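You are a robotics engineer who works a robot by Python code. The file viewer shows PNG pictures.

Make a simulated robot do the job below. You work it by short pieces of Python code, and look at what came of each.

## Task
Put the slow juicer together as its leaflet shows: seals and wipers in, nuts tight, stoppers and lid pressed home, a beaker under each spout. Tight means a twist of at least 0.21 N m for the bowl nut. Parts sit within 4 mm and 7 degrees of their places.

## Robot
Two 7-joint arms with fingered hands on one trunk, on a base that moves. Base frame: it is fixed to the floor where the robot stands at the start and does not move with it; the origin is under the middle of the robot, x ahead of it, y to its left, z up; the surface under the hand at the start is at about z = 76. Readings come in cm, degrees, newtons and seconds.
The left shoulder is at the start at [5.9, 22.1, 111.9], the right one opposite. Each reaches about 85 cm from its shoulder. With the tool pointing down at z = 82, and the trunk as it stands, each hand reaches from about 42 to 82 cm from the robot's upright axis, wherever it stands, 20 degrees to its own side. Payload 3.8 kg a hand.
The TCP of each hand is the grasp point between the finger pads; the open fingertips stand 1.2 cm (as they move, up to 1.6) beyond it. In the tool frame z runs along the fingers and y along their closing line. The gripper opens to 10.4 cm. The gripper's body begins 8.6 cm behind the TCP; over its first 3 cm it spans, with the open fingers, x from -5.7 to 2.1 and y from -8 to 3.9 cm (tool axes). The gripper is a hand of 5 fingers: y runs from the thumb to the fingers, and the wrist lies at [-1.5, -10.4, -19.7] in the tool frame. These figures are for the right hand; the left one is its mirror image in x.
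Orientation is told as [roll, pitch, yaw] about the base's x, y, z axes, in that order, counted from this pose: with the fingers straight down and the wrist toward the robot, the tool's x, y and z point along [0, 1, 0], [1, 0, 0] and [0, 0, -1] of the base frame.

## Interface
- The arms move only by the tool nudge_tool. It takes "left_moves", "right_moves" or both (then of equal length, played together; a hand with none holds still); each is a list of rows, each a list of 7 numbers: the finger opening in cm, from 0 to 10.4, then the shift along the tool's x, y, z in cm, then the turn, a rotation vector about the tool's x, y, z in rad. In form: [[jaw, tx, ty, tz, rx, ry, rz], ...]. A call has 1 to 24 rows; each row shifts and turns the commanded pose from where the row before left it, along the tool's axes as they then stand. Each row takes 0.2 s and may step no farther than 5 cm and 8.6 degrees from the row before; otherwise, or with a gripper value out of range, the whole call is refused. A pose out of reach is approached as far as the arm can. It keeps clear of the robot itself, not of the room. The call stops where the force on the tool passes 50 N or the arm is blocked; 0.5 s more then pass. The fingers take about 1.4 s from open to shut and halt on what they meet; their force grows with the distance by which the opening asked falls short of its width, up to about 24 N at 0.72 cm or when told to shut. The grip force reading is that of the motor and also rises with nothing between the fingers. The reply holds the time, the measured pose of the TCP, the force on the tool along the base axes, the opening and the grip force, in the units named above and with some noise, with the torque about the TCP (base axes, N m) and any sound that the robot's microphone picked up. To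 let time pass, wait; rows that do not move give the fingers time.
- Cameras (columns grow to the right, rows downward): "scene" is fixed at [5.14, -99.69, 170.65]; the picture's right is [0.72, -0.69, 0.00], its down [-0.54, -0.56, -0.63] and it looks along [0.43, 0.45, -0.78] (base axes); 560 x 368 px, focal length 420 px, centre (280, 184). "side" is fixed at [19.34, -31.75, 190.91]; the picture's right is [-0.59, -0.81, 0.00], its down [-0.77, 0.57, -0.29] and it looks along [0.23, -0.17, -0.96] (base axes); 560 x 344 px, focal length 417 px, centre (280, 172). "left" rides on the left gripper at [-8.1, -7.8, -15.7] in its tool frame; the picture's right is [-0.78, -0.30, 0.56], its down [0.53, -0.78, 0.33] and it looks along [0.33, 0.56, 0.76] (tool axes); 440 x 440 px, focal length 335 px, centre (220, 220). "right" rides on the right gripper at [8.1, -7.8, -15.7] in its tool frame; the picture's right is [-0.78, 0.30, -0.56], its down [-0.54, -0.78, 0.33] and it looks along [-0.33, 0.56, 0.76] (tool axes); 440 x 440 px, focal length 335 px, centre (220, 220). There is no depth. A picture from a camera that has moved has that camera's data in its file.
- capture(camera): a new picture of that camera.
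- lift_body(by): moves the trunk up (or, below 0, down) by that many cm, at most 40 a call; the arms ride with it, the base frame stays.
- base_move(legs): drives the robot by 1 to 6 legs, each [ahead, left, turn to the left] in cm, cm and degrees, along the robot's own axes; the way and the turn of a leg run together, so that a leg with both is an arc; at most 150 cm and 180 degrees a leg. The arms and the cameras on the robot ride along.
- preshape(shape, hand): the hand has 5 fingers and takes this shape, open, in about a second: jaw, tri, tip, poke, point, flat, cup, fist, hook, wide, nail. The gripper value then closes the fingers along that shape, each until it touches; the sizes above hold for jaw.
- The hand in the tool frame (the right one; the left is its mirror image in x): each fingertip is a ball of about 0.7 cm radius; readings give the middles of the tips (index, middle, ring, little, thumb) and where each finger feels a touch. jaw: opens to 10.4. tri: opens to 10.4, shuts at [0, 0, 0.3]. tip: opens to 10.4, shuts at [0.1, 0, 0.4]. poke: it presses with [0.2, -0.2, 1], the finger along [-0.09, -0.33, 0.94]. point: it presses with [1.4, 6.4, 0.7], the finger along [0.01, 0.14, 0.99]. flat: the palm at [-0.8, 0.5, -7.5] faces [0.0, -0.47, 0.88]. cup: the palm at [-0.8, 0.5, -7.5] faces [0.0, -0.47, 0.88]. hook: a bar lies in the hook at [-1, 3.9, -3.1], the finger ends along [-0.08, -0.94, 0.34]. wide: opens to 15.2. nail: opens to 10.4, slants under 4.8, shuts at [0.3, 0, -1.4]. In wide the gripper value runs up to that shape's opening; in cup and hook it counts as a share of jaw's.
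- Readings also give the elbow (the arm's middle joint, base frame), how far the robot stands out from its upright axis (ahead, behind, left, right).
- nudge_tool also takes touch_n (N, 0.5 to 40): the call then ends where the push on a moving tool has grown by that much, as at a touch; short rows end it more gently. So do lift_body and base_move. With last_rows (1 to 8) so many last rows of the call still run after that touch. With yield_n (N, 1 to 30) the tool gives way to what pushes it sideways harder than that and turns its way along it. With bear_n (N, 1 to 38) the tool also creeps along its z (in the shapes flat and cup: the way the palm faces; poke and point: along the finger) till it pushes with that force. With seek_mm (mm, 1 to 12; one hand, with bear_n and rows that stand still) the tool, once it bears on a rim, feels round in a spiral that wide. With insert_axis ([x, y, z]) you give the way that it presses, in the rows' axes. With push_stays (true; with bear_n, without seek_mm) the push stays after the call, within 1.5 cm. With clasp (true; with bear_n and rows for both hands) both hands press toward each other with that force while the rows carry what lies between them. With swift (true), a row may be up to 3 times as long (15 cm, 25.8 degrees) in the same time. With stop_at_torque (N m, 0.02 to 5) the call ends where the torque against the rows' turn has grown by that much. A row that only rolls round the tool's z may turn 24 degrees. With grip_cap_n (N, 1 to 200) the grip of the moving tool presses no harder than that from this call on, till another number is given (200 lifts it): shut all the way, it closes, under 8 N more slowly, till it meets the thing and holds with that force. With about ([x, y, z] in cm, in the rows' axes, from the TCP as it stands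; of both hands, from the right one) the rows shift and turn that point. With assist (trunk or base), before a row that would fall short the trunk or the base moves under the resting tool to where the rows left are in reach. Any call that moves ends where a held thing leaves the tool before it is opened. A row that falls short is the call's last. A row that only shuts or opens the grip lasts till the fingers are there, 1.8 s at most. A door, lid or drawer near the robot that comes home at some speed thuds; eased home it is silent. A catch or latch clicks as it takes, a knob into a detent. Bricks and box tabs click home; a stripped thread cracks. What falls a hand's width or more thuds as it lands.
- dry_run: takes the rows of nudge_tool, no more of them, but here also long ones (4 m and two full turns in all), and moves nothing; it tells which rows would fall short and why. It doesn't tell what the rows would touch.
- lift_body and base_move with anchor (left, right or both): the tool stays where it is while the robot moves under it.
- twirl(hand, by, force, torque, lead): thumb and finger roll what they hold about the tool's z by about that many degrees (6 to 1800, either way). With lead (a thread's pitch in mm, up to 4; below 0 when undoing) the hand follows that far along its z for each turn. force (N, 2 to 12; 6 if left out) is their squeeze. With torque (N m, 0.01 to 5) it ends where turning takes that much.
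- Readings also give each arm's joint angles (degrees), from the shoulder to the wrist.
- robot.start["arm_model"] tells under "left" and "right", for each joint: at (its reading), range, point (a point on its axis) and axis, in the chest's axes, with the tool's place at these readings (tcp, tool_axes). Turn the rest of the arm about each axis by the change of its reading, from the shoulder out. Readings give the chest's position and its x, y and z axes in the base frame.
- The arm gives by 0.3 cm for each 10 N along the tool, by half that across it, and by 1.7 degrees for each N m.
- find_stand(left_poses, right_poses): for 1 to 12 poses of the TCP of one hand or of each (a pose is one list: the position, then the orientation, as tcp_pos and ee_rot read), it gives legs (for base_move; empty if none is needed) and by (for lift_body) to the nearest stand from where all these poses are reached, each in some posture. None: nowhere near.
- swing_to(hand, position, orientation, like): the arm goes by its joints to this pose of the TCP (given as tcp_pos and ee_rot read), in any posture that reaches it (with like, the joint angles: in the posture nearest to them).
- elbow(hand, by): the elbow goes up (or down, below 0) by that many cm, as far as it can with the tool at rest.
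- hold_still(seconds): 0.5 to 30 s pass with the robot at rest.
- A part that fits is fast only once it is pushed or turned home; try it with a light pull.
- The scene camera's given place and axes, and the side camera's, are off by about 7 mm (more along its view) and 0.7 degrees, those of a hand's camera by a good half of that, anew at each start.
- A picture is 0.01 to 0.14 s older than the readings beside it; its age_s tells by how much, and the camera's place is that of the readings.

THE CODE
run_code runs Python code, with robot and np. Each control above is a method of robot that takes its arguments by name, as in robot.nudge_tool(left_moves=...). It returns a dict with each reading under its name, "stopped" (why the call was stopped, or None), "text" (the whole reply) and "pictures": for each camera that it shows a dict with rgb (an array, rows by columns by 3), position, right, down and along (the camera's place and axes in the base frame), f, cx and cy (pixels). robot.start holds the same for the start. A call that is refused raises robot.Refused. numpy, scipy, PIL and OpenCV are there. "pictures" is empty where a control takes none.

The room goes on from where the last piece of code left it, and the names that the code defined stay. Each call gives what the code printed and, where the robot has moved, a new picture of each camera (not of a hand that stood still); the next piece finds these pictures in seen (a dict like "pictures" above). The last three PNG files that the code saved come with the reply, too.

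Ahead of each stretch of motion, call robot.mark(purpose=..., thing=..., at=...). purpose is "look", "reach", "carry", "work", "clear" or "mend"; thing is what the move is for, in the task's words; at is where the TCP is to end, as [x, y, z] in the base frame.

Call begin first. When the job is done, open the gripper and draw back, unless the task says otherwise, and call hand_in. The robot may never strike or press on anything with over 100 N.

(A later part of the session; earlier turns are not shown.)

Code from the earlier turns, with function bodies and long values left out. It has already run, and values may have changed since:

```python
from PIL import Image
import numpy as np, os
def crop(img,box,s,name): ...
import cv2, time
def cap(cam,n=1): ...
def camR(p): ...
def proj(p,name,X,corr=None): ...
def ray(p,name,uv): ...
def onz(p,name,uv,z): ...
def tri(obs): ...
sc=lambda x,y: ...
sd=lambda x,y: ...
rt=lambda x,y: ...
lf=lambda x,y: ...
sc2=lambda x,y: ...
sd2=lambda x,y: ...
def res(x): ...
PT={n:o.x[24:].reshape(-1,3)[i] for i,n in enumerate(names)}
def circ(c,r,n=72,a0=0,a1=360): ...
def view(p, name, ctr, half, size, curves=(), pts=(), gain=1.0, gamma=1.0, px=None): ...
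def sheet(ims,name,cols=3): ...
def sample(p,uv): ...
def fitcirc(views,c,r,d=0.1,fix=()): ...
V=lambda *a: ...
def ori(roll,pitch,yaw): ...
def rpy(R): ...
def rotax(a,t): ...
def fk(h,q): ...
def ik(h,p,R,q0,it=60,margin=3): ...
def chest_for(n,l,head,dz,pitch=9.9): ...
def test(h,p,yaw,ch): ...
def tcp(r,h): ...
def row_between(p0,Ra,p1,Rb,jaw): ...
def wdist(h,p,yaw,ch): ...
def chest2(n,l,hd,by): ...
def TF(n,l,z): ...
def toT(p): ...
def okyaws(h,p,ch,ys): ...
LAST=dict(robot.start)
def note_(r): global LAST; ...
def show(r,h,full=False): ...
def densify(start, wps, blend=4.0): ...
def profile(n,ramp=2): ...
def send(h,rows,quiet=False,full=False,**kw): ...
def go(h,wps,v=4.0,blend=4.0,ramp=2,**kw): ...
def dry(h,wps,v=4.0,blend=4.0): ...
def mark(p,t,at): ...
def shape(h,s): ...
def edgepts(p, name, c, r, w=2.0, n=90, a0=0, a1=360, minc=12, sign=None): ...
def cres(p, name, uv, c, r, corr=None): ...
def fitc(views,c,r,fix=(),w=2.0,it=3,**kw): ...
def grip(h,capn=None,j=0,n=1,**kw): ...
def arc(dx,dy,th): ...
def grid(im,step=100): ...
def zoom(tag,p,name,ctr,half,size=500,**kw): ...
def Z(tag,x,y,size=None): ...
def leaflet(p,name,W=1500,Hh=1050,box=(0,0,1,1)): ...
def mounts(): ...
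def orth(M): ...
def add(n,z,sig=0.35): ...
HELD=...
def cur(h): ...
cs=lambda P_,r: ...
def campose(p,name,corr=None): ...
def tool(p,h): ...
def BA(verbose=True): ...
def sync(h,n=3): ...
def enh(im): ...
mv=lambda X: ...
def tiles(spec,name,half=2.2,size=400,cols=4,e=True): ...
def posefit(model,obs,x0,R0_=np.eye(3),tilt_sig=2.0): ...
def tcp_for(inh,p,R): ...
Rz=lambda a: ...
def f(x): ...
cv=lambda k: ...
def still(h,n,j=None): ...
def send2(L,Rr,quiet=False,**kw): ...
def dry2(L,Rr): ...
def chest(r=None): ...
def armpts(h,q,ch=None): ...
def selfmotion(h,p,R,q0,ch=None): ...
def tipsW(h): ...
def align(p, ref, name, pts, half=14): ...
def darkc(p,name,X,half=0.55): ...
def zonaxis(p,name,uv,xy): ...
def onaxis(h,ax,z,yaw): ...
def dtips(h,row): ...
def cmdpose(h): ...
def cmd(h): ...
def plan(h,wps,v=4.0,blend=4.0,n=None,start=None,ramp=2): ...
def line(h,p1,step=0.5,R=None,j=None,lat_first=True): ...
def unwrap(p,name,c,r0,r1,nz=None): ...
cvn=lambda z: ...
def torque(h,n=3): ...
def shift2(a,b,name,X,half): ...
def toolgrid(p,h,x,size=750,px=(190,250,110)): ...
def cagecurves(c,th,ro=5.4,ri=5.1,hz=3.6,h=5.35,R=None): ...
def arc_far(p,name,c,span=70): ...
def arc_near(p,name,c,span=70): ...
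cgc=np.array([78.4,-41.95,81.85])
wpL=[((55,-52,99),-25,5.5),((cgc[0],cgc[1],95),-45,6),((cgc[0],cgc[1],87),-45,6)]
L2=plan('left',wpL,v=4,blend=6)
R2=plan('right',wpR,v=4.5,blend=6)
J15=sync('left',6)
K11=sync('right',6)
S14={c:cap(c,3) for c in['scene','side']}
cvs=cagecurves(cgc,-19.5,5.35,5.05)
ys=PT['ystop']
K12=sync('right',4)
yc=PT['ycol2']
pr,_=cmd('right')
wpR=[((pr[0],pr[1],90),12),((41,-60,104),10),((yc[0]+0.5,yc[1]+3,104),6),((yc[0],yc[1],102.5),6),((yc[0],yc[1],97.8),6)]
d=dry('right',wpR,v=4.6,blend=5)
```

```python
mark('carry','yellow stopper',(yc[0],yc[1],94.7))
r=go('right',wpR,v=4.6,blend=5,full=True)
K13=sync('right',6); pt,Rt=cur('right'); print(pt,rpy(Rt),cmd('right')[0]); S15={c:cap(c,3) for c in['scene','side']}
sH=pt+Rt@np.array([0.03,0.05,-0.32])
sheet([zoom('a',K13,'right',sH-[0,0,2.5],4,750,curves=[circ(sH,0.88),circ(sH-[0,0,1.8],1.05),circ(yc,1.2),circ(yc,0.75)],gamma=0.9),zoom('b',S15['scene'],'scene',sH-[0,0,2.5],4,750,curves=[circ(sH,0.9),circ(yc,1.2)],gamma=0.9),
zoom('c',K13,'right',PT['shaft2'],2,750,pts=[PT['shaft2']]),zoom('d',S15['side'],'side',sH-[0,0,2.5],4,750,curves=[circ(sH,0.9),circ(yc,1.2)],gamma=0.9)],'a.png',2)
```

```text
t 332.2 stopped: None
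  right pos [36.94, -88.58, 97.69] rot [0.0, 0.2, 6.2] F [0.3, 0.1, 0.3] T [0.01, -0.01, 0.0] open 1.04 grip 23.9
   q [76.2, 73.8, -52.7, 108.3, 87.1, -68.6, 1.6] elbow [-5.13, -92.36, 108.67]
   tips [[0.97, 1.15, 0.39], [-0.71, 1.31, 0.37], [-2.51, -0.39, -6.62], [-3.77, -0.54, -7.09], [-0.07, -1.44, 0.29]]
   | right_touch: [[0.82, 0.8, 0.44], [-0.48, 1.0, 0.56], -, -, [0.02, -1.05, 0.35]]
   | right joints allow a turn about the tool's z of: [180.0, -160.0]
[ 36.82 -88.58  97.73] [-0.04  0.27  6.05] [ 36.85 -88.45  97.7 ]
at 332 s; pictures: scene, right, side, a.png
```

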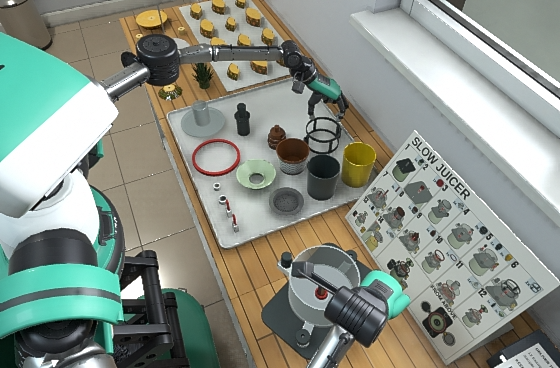

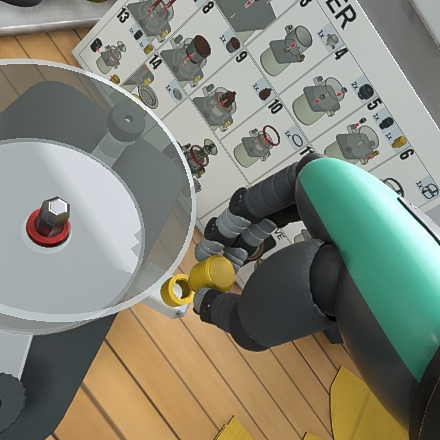

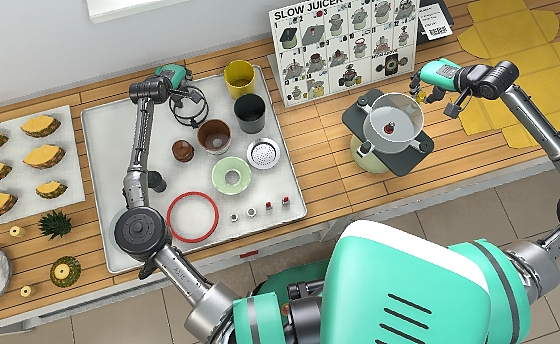

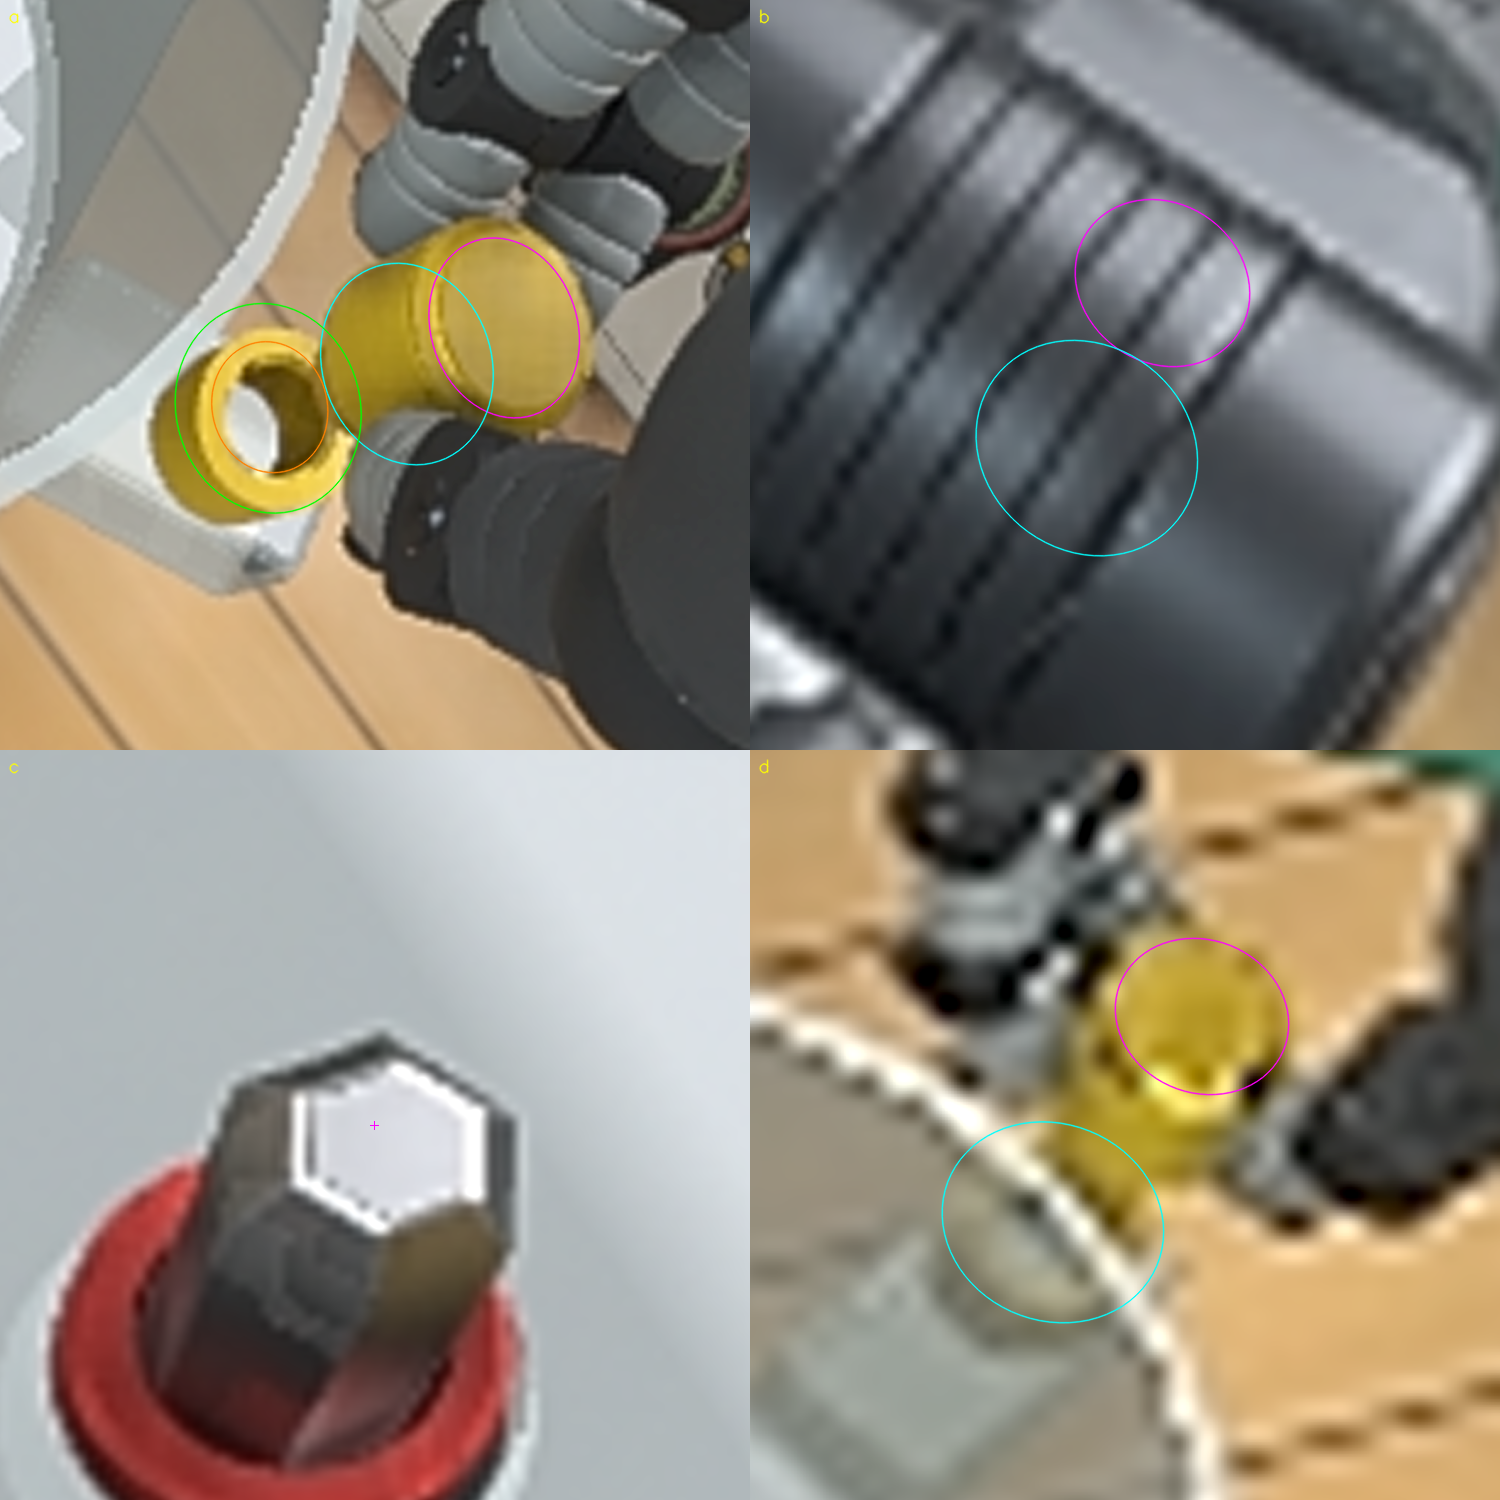

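```python
add('ycol2',Z('a',279,418),0.25); add('shaft2',Z('c',390,397),0.25)
HELD['ysH']=dict(prior=np.array([0.08,0.03,-0.32]),sig=np.array([0.08,0.08,0.15]),obs=[(*Z('a',508,322),0.3,(K13,'right')),(*Z('d',447,265),0.5,(K13,'right'))])
BA(verbose=['ycol2','shaft2','ysH'])
yc=PT['ycol2']; pt,Rt=tool(K13,'right'); err=pt-cmd('right')[0]; print(pt,err)
off=ori(0,0,6)@HELD['ysH']['x']; tg=np.array([yc[0]-off[0]-0.5*err[0],yc[1]-off[1]-0.5*err[1],94.3]); print(tg)
r=send('right',line('right',tg,0.35,R=6),touch_n=5,full=True)
K14=sync('right',4); pt,Rt=cur('right'); print(pt,rpy(Rt),cmd('right')[0]); sH=pt+Rt@HELD['ysH']['x']
sheet([zoom('a',K14,'right',sH-[0,0,1.5],3.5,750,curves=[circ(sH,0.88),circ(sH-[0,0,1.8],1.05),circ(yc,1.1)],gamma=0.9)],'a.png',2)
```

```text
scene [-0.03 -0.02  0.82 -0.02 -0.12 -0.1 ] +- [0.26 0.28 0.27 0.14 0.14 0.15]
side [ 0.01  0.06 -0.79  0.05  0.09  0.04] +- [0.38 0.41 0.17 0.21 0.18 0.08]
right [-0.03  0.21 -0.48 -0.06  0.11 -0.02] +- [0.07 0.06 0.09 0.1  0.12 0.07]
left [ 0.09  0.26  0.29 -0.29 -0.28  0.11] +- [0.07 0.06 0.1  0.12 0.11 0.09]
shaft2 [ 35.98 -79.24  94.4 ] [0.06 0.06 0.03] [('sc', [0.0, 0.1]), ('si', [0.2, -0.1]), ('ri', [-0.0, -0.0])]
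ycol2 [ 36.82 -88.48  93.38] [0.09 0.06 0.18] [('ri', [0.0, 0.0]), ('sc', [-0.0, -0.0]), ('si', [0.3, -0.3]), ('ri', [-0.0, -0.1])]
ysH [ 0.08  0.06 -0.4 ] [('ri', [0.0, 0.0]), ('si', [-0.2, 0.1])]
[ 36.84 -88.49  97.74] [-0.01 -0.04  0.04]
[ 36.77 -88.55  94.3 ]
t 334.4 stopped: stopped in row 9 (right hand): the force on the tool changed by as much as was asked; the commanded pose now lies on the row's line, as far along as the tool got
  right pos [36.88, -88.61, 95.53] rot [0.0, 0.1, 6.2] F [0.7, 0.4, 0.1] T [0.0, 0.0, 0.03] open 1.0 grip 24.7
   q [73.5, 74.5, -53.4, 108.8, 86.1, -65.5, 1.3] elbow [-5.63, -92.62, 108.44]
   tips [[0.51, 1.16, 0.32], [-1.19, 0.84, 0.35], [-2.63, -0.41, -6.61], [-3.57, -0.64, -7.1], [0.4, -1.2, 0.17]]
   | right_touch: [[0.48, 0.93, 0.39], [-0.85, 0.67, 0.8], -, -, [0.29, -0.95, 0.32]]
   | right joints allow a turn about the tool's z of: [180.0, -160.0]
   | stopped in row 9 (right hand): the force on the tool changed by as much as was asked; the commanded pose now lies on the row's line, as far along as the tool got
[ 36.88 -88.54  95.55] [-0.01  0.16  6.16] [ 36.76 -88.55  95.6 ]
at 334 s; pictures: scene, right, side, a.png
```

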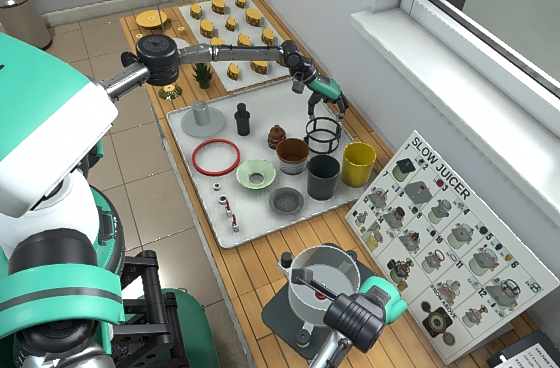

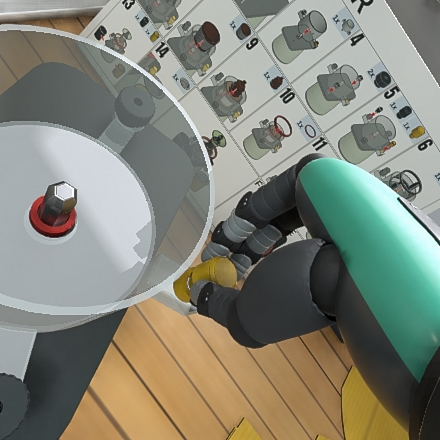

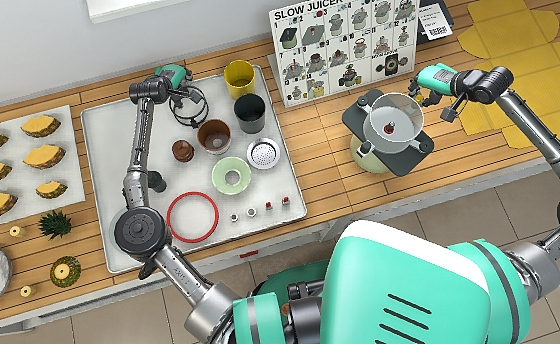

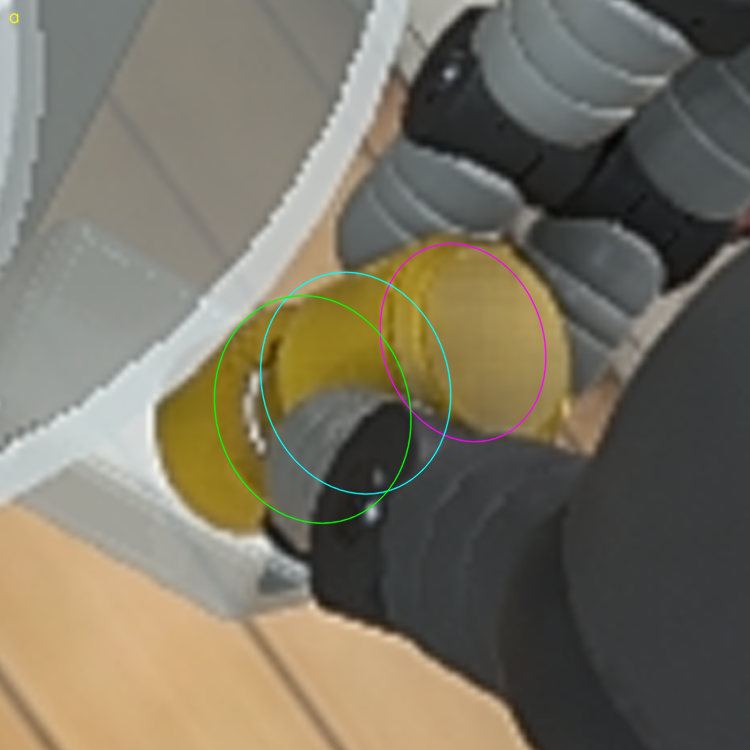

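```python
mark('work','yellow stopper',(36.8,-88.5,94.5))
r=send('right',still('right',5),bear_n=12,grip_cap_n=15,full=True)
K15=sync('right',4); pt,Rt=cur('right'); print(pt,rpy(Rt),cmd('right')[0]); 
top=np.r_[yc[:2],95.2]
sheet([zoom('a',K15,'right',top-[0,0,1],3.5,750,curves=[circ(top,0.88),circ(top-[0,0,1.8],1.05),circ(yc-[0,0,1.2],1.1)],gamma=0.9)],'a.png',2)
```

```text
t 335.8 stopped: None
  right pos [36.85, -88.53, 94.4] rot [-0.1, -0.1, 6.2] F [-2.9, 0.7, 11.0] T [0.0, 0.05, 0.09] open 0.9 grip 15.2
   q [72.0, 74.8, -53.8, 109.1, 85.3, -63.5, 1.1] elbow [-5.64, -91.97, 108.3]
   tips [[0.91, 0.83, 0.41], [-0.93, 0.81, 0.22], [-2.52, -0.44, -6.56], [-3.81, -0.55, -7.05], [-0.09, -1.2, 0.16]]
   | left_mean force: [0.18, -0.01, -0.07]
   | right_mean force: [-0.04, 0.31, 4.33]
   | right joints allow a turn about the tool's z of: [170.0, -160.0]
   | heard: snap
[ 36.83 -88.58  94.48] [-0.06 -0.05  6.12] [ 36.79 -88.6   93.9 ]
at 336 s; pictures: scene, right, side, a.png
```

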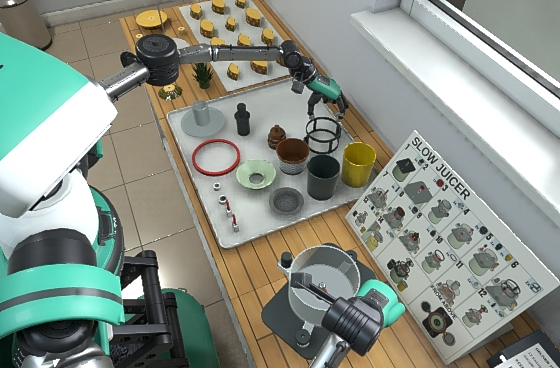

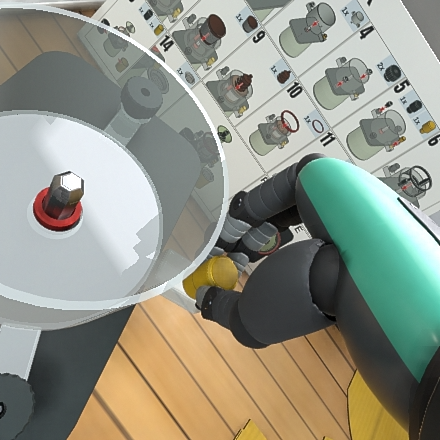

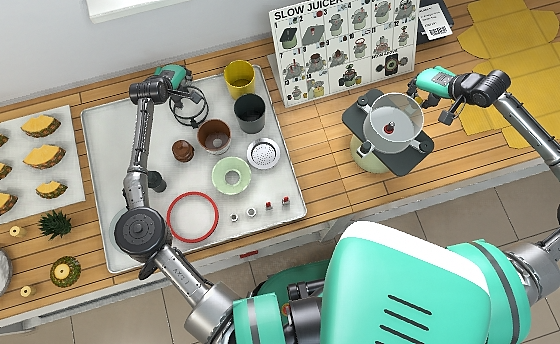

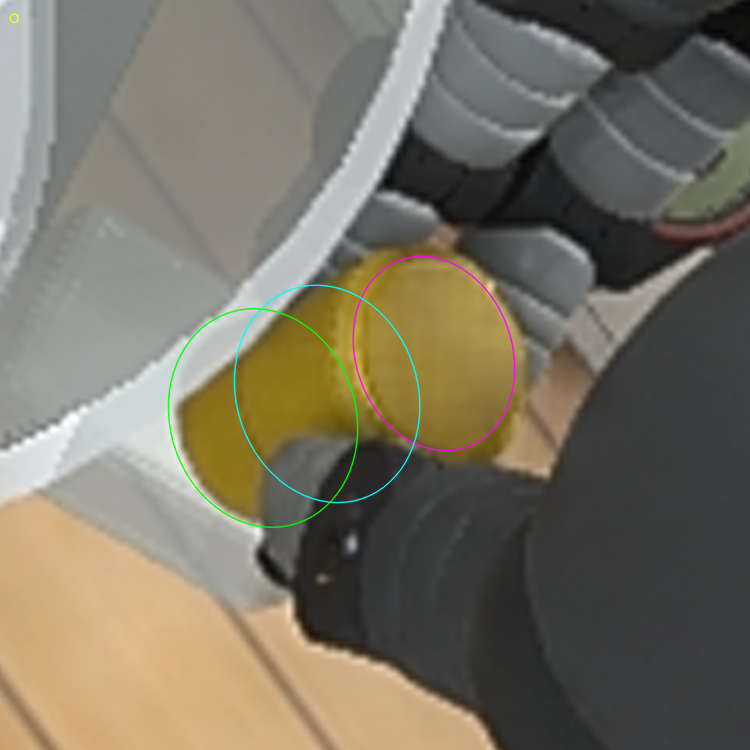

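```python
mark('clear','yellow stopper',(26,-99,102))
r=send('right',[[3.8,0,0,-0.5,0,0,0],[3.8,0,0,0,0,0,0]],quiet=True)
pr,_=cmd('right')
R2=plan('right',[((pr[0],pr[1]-0.5,100),8,4.0),((26,-99,102),28,4.0)],v=3.5,blend=3)
L2=plan('left',[((78.4,-41.95,84.5),-45,4.3),((78.4,-41.95,80.6),-45,4.3)],n=len(R2),blend=1)
d=dry2(L2,R2)
mark('reach','wiper cage',(78.4,-41.95,80.6))
r=send2(L2,R2)
J16=sync('left',4); K16=sync('right',6); print(cur('left')[0],r['left_fingertips'])
cvs=cagecurves(cgc,-19.5,5.27,4.97)
sheet([view(J16,'left',cgc-[0,0,1.5],8,900,cvs,gamma=0.55)],'b.png')
tiles([(K16,'right',top),(K16,'right',PT['shaft2']),(K16,'right',PT['kstopP'])],'a.png',half=3,size=500,cols=3,e=False)
```

```text
9 ['every row is in reach']
t 339.6 stopped: None
  left pos [78.29, -41.8, 80.87] rot [0.1, -0.1, -45.1] F [-1.0, -0.6, 2.3] T [-0.01, -0.08, -0.03] open 4.0 grip 0.0
   q [90.9, 39.6, -93.8, 48.9, 100.9, -41.9, -16.4] elbow [43.83, -18.25, 106.9]
  right pos [25.91, -99.12, 101.97] rot [0.1, 0.0, 28.1] F [0.3, 0.0, -0.5] T [0.02, 0.03, 0.01] open 4.03 grip 0.0
   q [72.8, 85.2, -43.9, 90.1, 114.9, -83.3, -45.7] elbow [-10.4, -91.9, 111.32]
   | left_touch: [-, [0.95, 5.19, -1.49], -, -, [-0.08, -4.47, -1.52]]
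   | left joints allow a turn about the tool's z of: [20.0, -90.0]
   | right joints allow a turn about the tool's z of: [120.0, -50.0]
[ 78.32 -41.86  80.79] [[-0.89, 2.94, 0.4], [0.88, 2.79, 0.38], [2.49, -0.68, -5.43], [3.64, -0.82, -6.2], [0.04, -2.86, 0.35]]
at 340 s; pictures: scene, right, left, side, b.png, a.png
```

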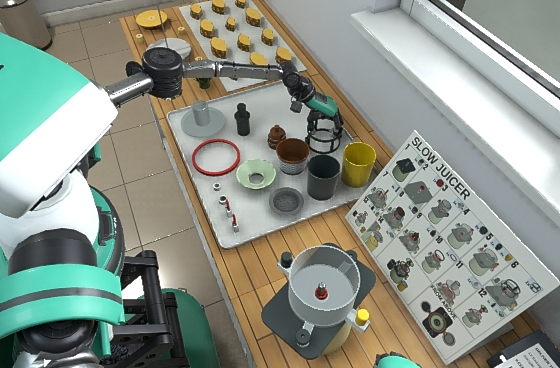

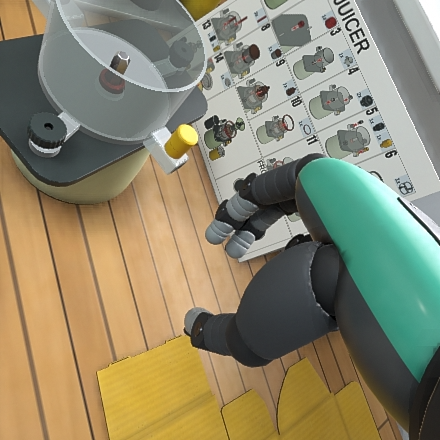

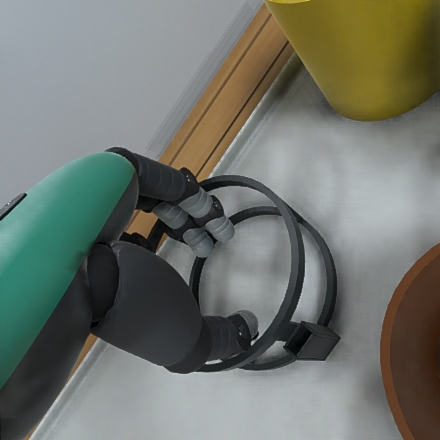

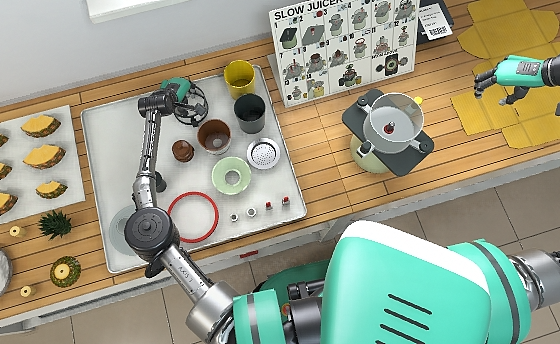

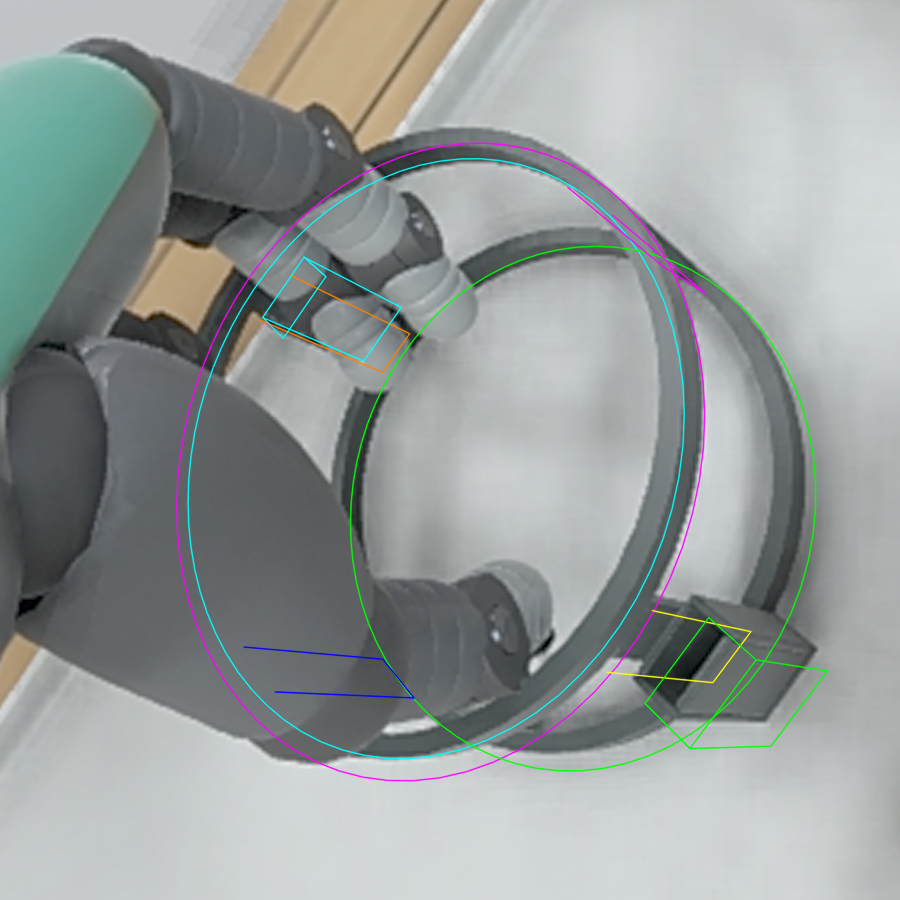

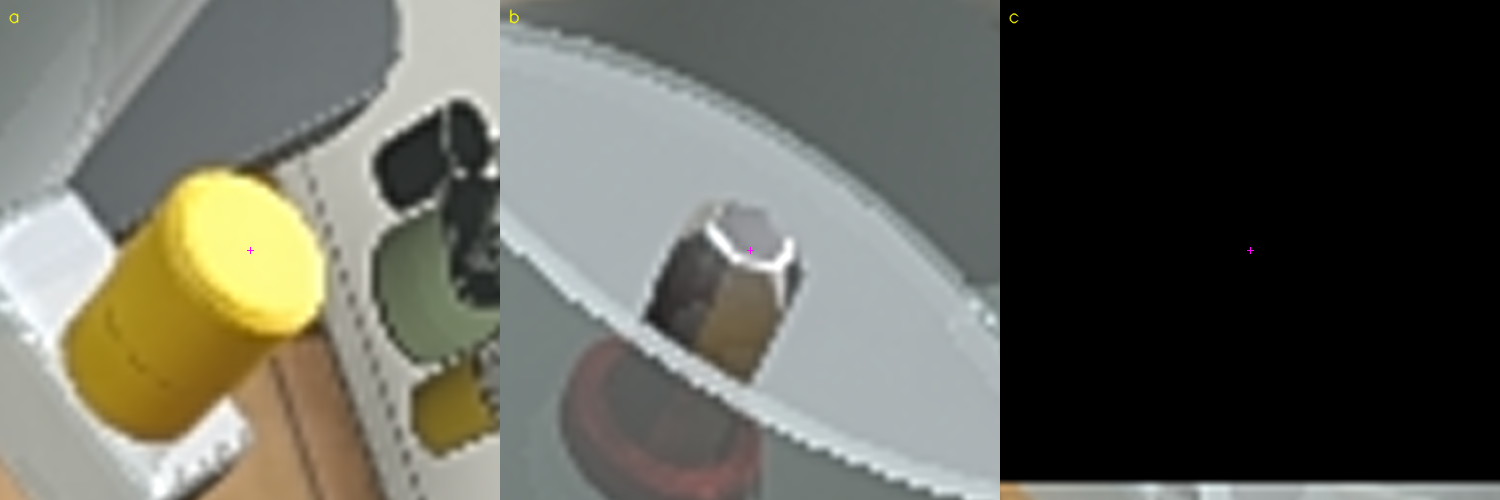

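```python
r=send('left',[[5.1,0,0,0,0,0,0],[5.1,0,0,0,0,0,0]],full=True)
J17=sync('left',3)
mark('carry','wiper cage',(36,-79.25,95.2))
pl,_=cmd('left')
r=go('left',[((pl[0],pl[1],83.6),None)],v=0.9,full=True)
J18=sync('left',4); S16={c:cap(c,3) for c in['scene','side']}
sheet([view(J17,'left',None,0,750,px=(250,270,130),gamma=0.6),view(J18,'left',None,0,750,px=(250,270,130),gamma=0.6),view(S14['scene'],'scene',cgc,10,750,cvs),view(S16['scene'],'scene',cgc,10,750,cvs)],'b.png',2)
```

```text
t 341.7 stopped: None
  left pos [78.34, -41.83, 80.95] rot [0.2, -0.3, -45.0] F [-0.1, 0.8, 4.0] T [-0.13, -0.21, -0.02] open 5.36 grip 13.9
   q [90.9, 39.8, -93.8, 49.2, 100.8, -41.6, -16.3] elbow [43.76, -17.79, 107.25]
   tips [[-0.89, 3.2, 0.38], [0.89, 2.78, 0.24], [2.49, -0.68, -5.43], [3.64, -0.82, -6.2], [0.04, -2.86, 0.35]]
   | left_mean force: [0.07, -0.46, 2.88]
   | left_touch: [-, [0.88, 5.27, -1.42], -, -, [-0.04, -4.63, -1.5]]
   | right_mean force: [0.06, -0.09, -0.08]
   | left joints allow a turn about the tool's z of: [20.0, -90.0]
t 342.5 stopped: stopped in row 2 (left hand): the held thing left the tool; the commanded pose is now the measured one
  left pos [78.48, -41.77, 81.06] rot [0.1, -0.1, -45.0] F [-0.5, 1.5, 6.1] T [0.07, 0.01, 0.01] open 4.47 grip 0.1
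   q [91.0, 39.5, -93.6, 48.8, 100.7, -42.2, -16.3] elbow [43.42, -18.03, 107.5]
   tips [[-0.89, 3.2, 0.38], [0.93, 2.93, 0.34], [2.49, -0.68, -5.43], [3.64, -0.82, -6.2], [0.17, -2.96, 0.34]]
   | left_touch: [-, [0.95, 5.34, -1.33], -, -, [-0.02, -4.51, -1.26]]
   | left joints allow a turn about the tool's z of: [20.0, -90.0]
   | stopped in row 2 (left hand): the held thing left the tool; the commanded pose is now the measured one
at 343 s; pictures: scene, left, side, b.png
```

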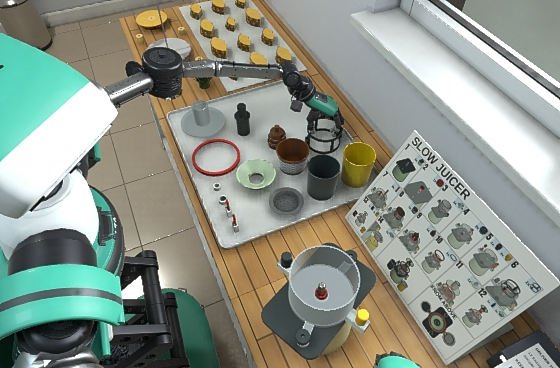

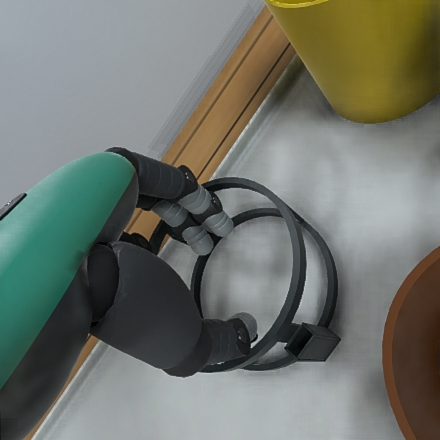

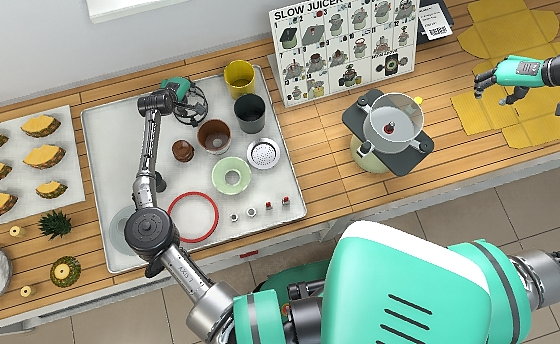

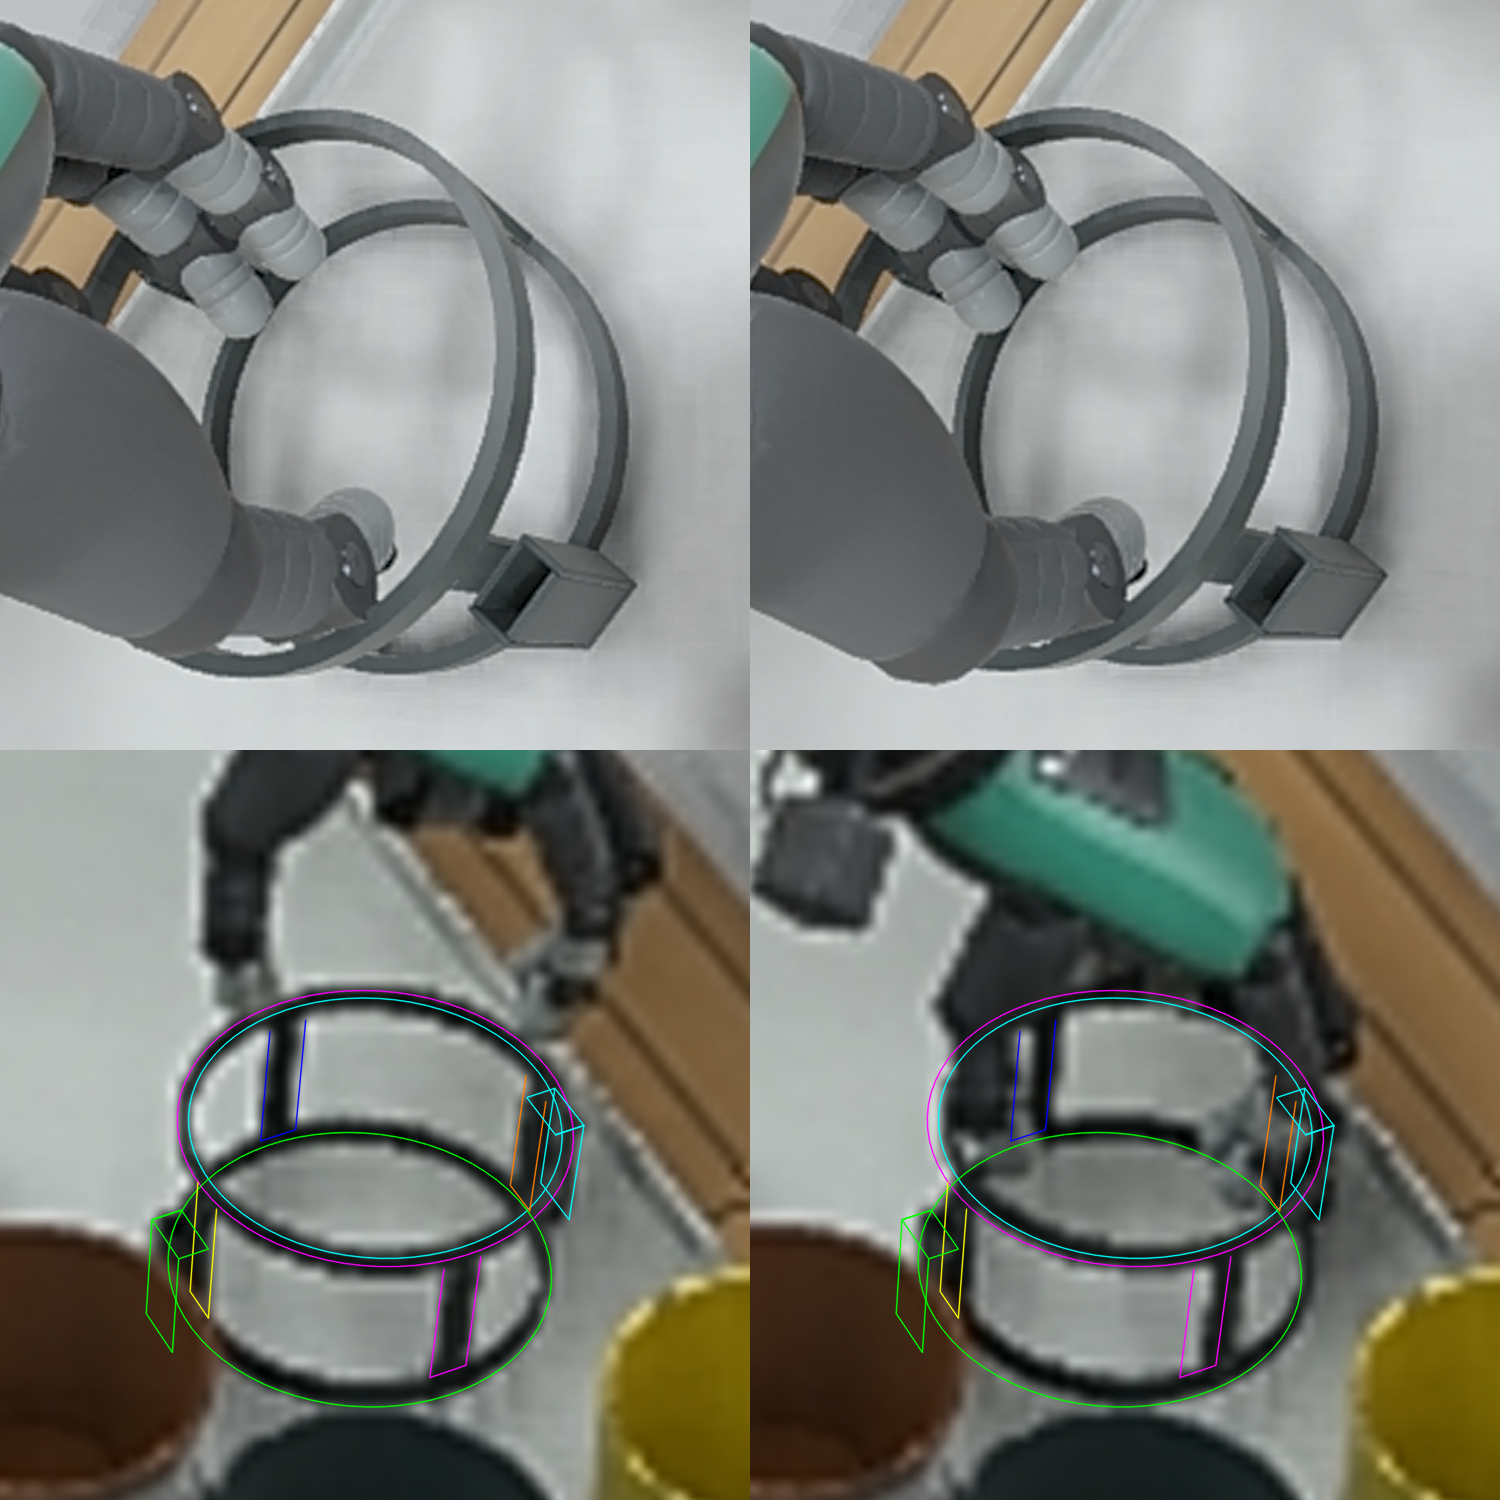

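```python
pl,_=cmd('left'); print(pl)
r=go('left',[((pl[0],pl[1],83.8),None)],v=0.9,full=True)
J18=sync('left',4); S16={c:cap(c,3) for c in['scene','side']}
sheet([view(J17,'left',None,0,750,px=(250,270,130),gamma=0.6),view(J18,'left',None,0,750,px=(250,270,130),gamma=0.6),view(S14['scene'],'scene',cgc,10,750,cvs),view(S16['scene'],'scene',cgc,10,750,cvs)],'b.png',2)
```

```text
[ 78.29 -41.81  80.7 ]
t 345.1 stopped: None
  left pos [78.28, -41.83, 83.73] rot [0.1, 0.2, -45.0] F [0.4, 0.7, 0.9] T [-0.03, -0.01, 0.0] open 5.16 grip 0.0
   q [93.8, 41.4, -93.2, 52.2, 98.9, -45.0, -13.7] elbow [43.59, -17.07, 108.63]
   tips [[-0.89, 3.2, 0.38], [0.95, 3.17, 0.38], [2.49, -0.68, -5.43], [3.64, -0.82, -6.2], [-0.07, -3.36, 0.32]]
   | left joints allow a turn about the tool's z of: [20.0, -100.0]
at 345 s; pictures: scene, left, side, b.png
```

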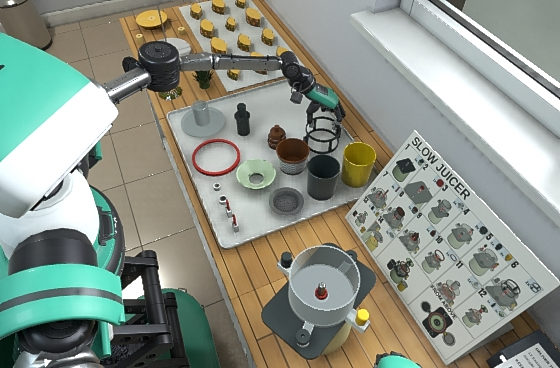

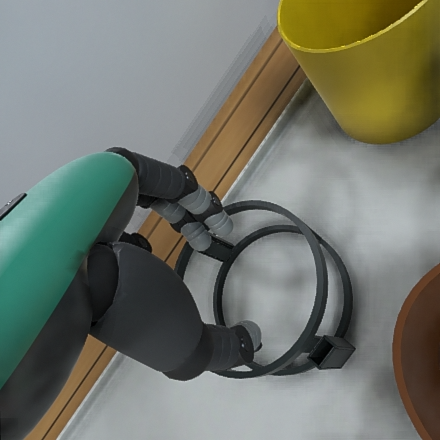

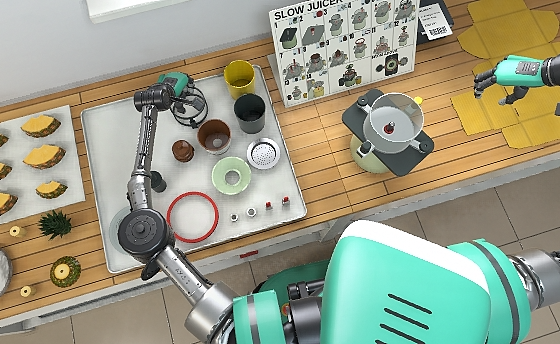

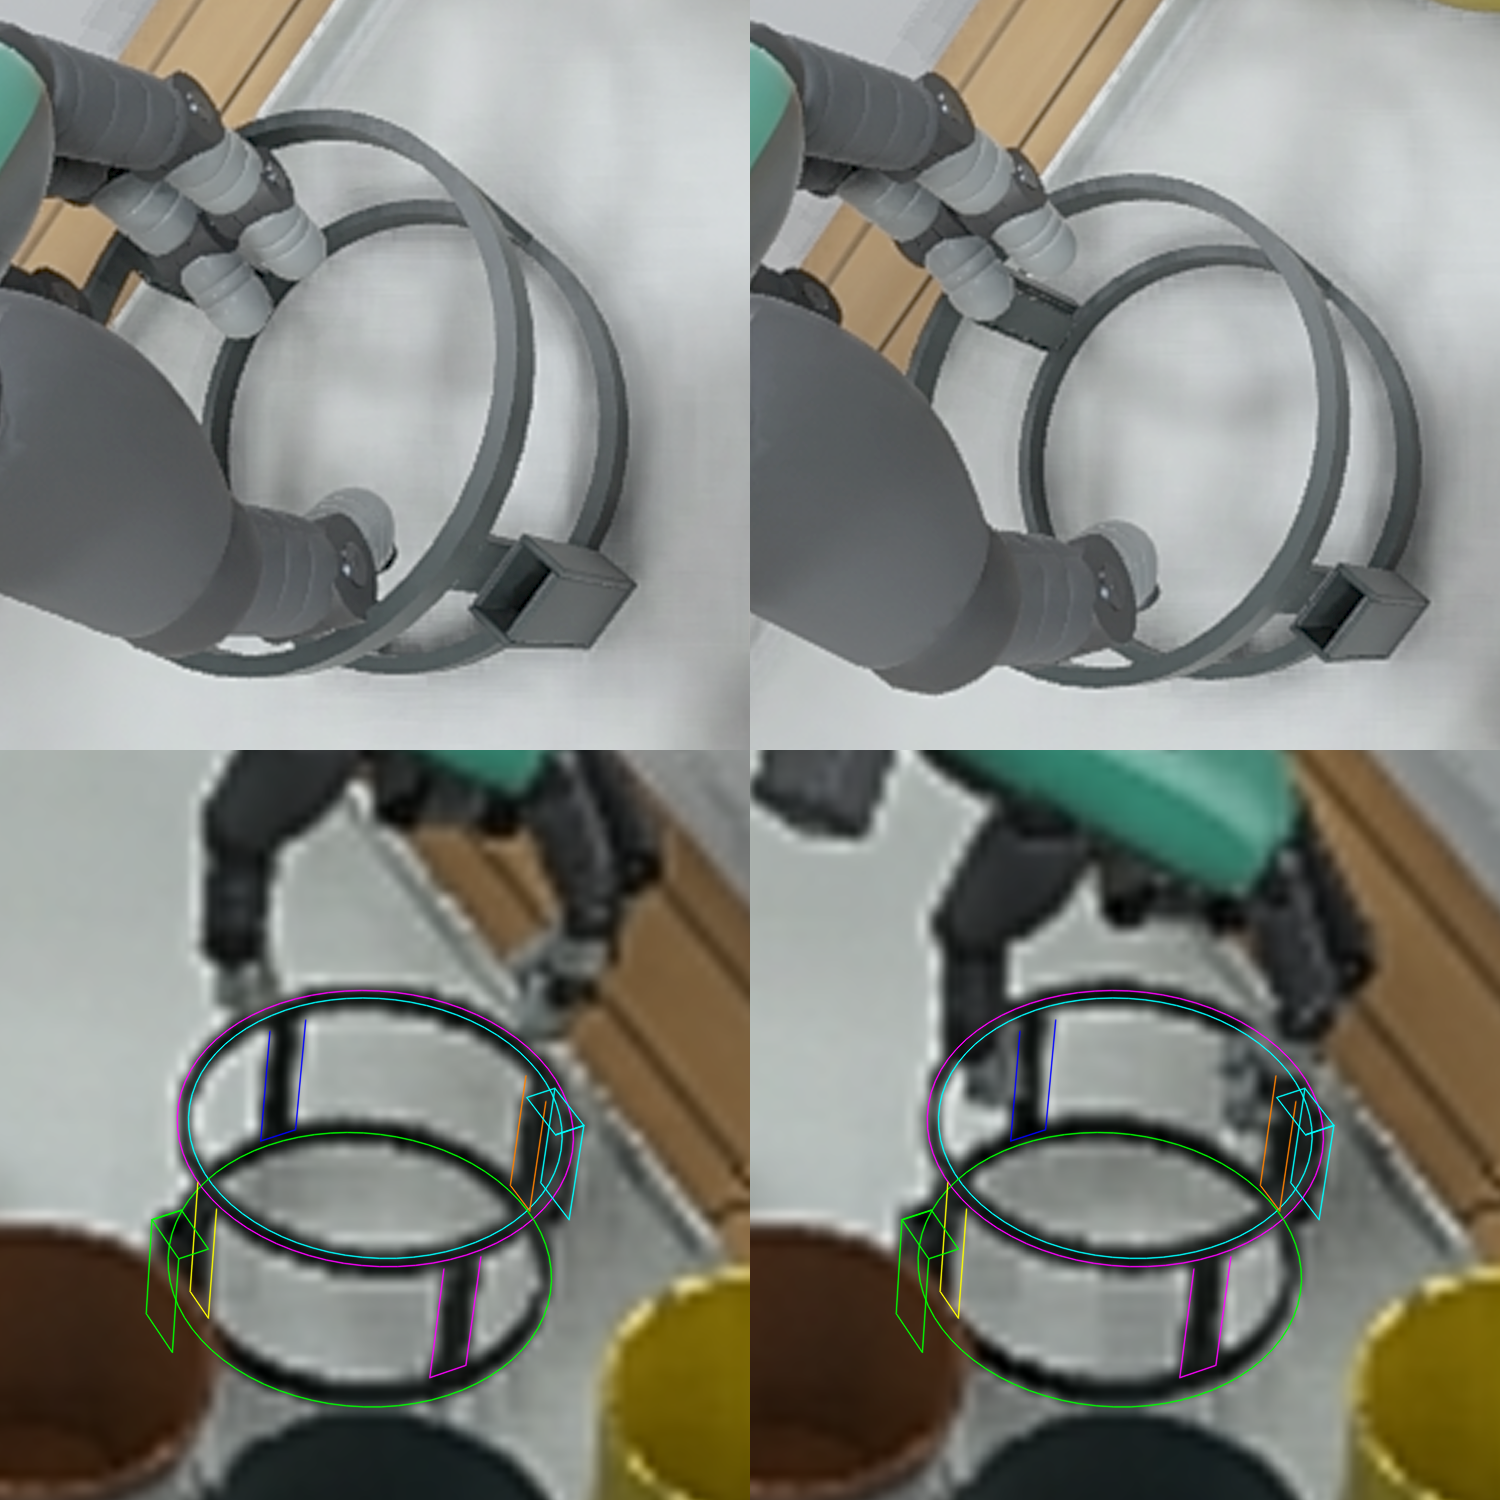

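```python
import inspect
S20={c:cap(c,6) for c in ['scene','side']}
J19=sync('left',6); K17=cap('right',6)
print(LAST['text'])
def big(p,s=2): return cv2.resize(p['rgb'],None,fx=s,fy=s,interpolation=cv2.INTER_CUBIC)
Image.fromarray(big(S20['scene'],2.5)).save('a.png')
Image.fromarray(big(S20['side'],2.5)).save('b.png')
sheet([big(J19),big(K17)],'c.png',2)
```

```text
t: 345.1
left_tcp_pos: [78.28, -41.83, 83.73]
left_ee_rot: [0.1, 0.2, -45.0]
left_wrist_force: [0.4, 0.7, 0.9]
left_ft_torque: [-0.03, -0.01, 0.0]
left_opening: 5.16
left_finger_force: 0.0
left_shape: tri
left_fingertips: [[-0.89, 3.2, 0.38], [0.95, 3.17, 0.38], [2.49, -0.68, -5.43], [3.64, -0.82, -6.2], [-0.07, -3.36, 0.32]]
left_joint angles: [93.8, 41.4, -93.2, 52.2, 98.9, -45.0, -13.7]
left_elbow: [43.59, -17.07, 108.63]
right_tcp_pos: [26.14, -99.12, 102.07]
right_ee_rot: [0.1, 0.0, 28.1]
right_wrist_force: [0.8, 0.0, -0.2]
right_ft_torque: [0.03, -0.03, 0.0]
right_opening: 4.03
right_finger_force: 0.0
right_shape: tri
right_fingertips: [[0.78, 2.74, 0.36], [-0.86, 2.72, 0.38], [-2.45, -0.73, -5.46], [-3.58, -0.84, -6.13], [-0.02, -2.82, 0.31]]
right_joint angles: [72.8, 85.2, -43.9, 90.2, 114.9, -83.2, -45.7]
right_elbow: [-10.4, -91.9, 111.32]
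left joints allow a turn about the tool's z of: [20.0, -100.0]
trunk travel left (down, up): [-19.5, 26.1]
robot x, y, heading: [0.64, -40.46, -24.1]
stands out: [78.3, 38.3, 44.9, 56.9]
chest position: [2.37, -41.57, 112.15]
chest axes: [[0.8965, -0.4057, -0.1781], [0.4123, 0.9111, 0.0001], [0.1622, -0.0735, 0.984]]
at 345 s; pictures: a.png, b.png, c.png
```

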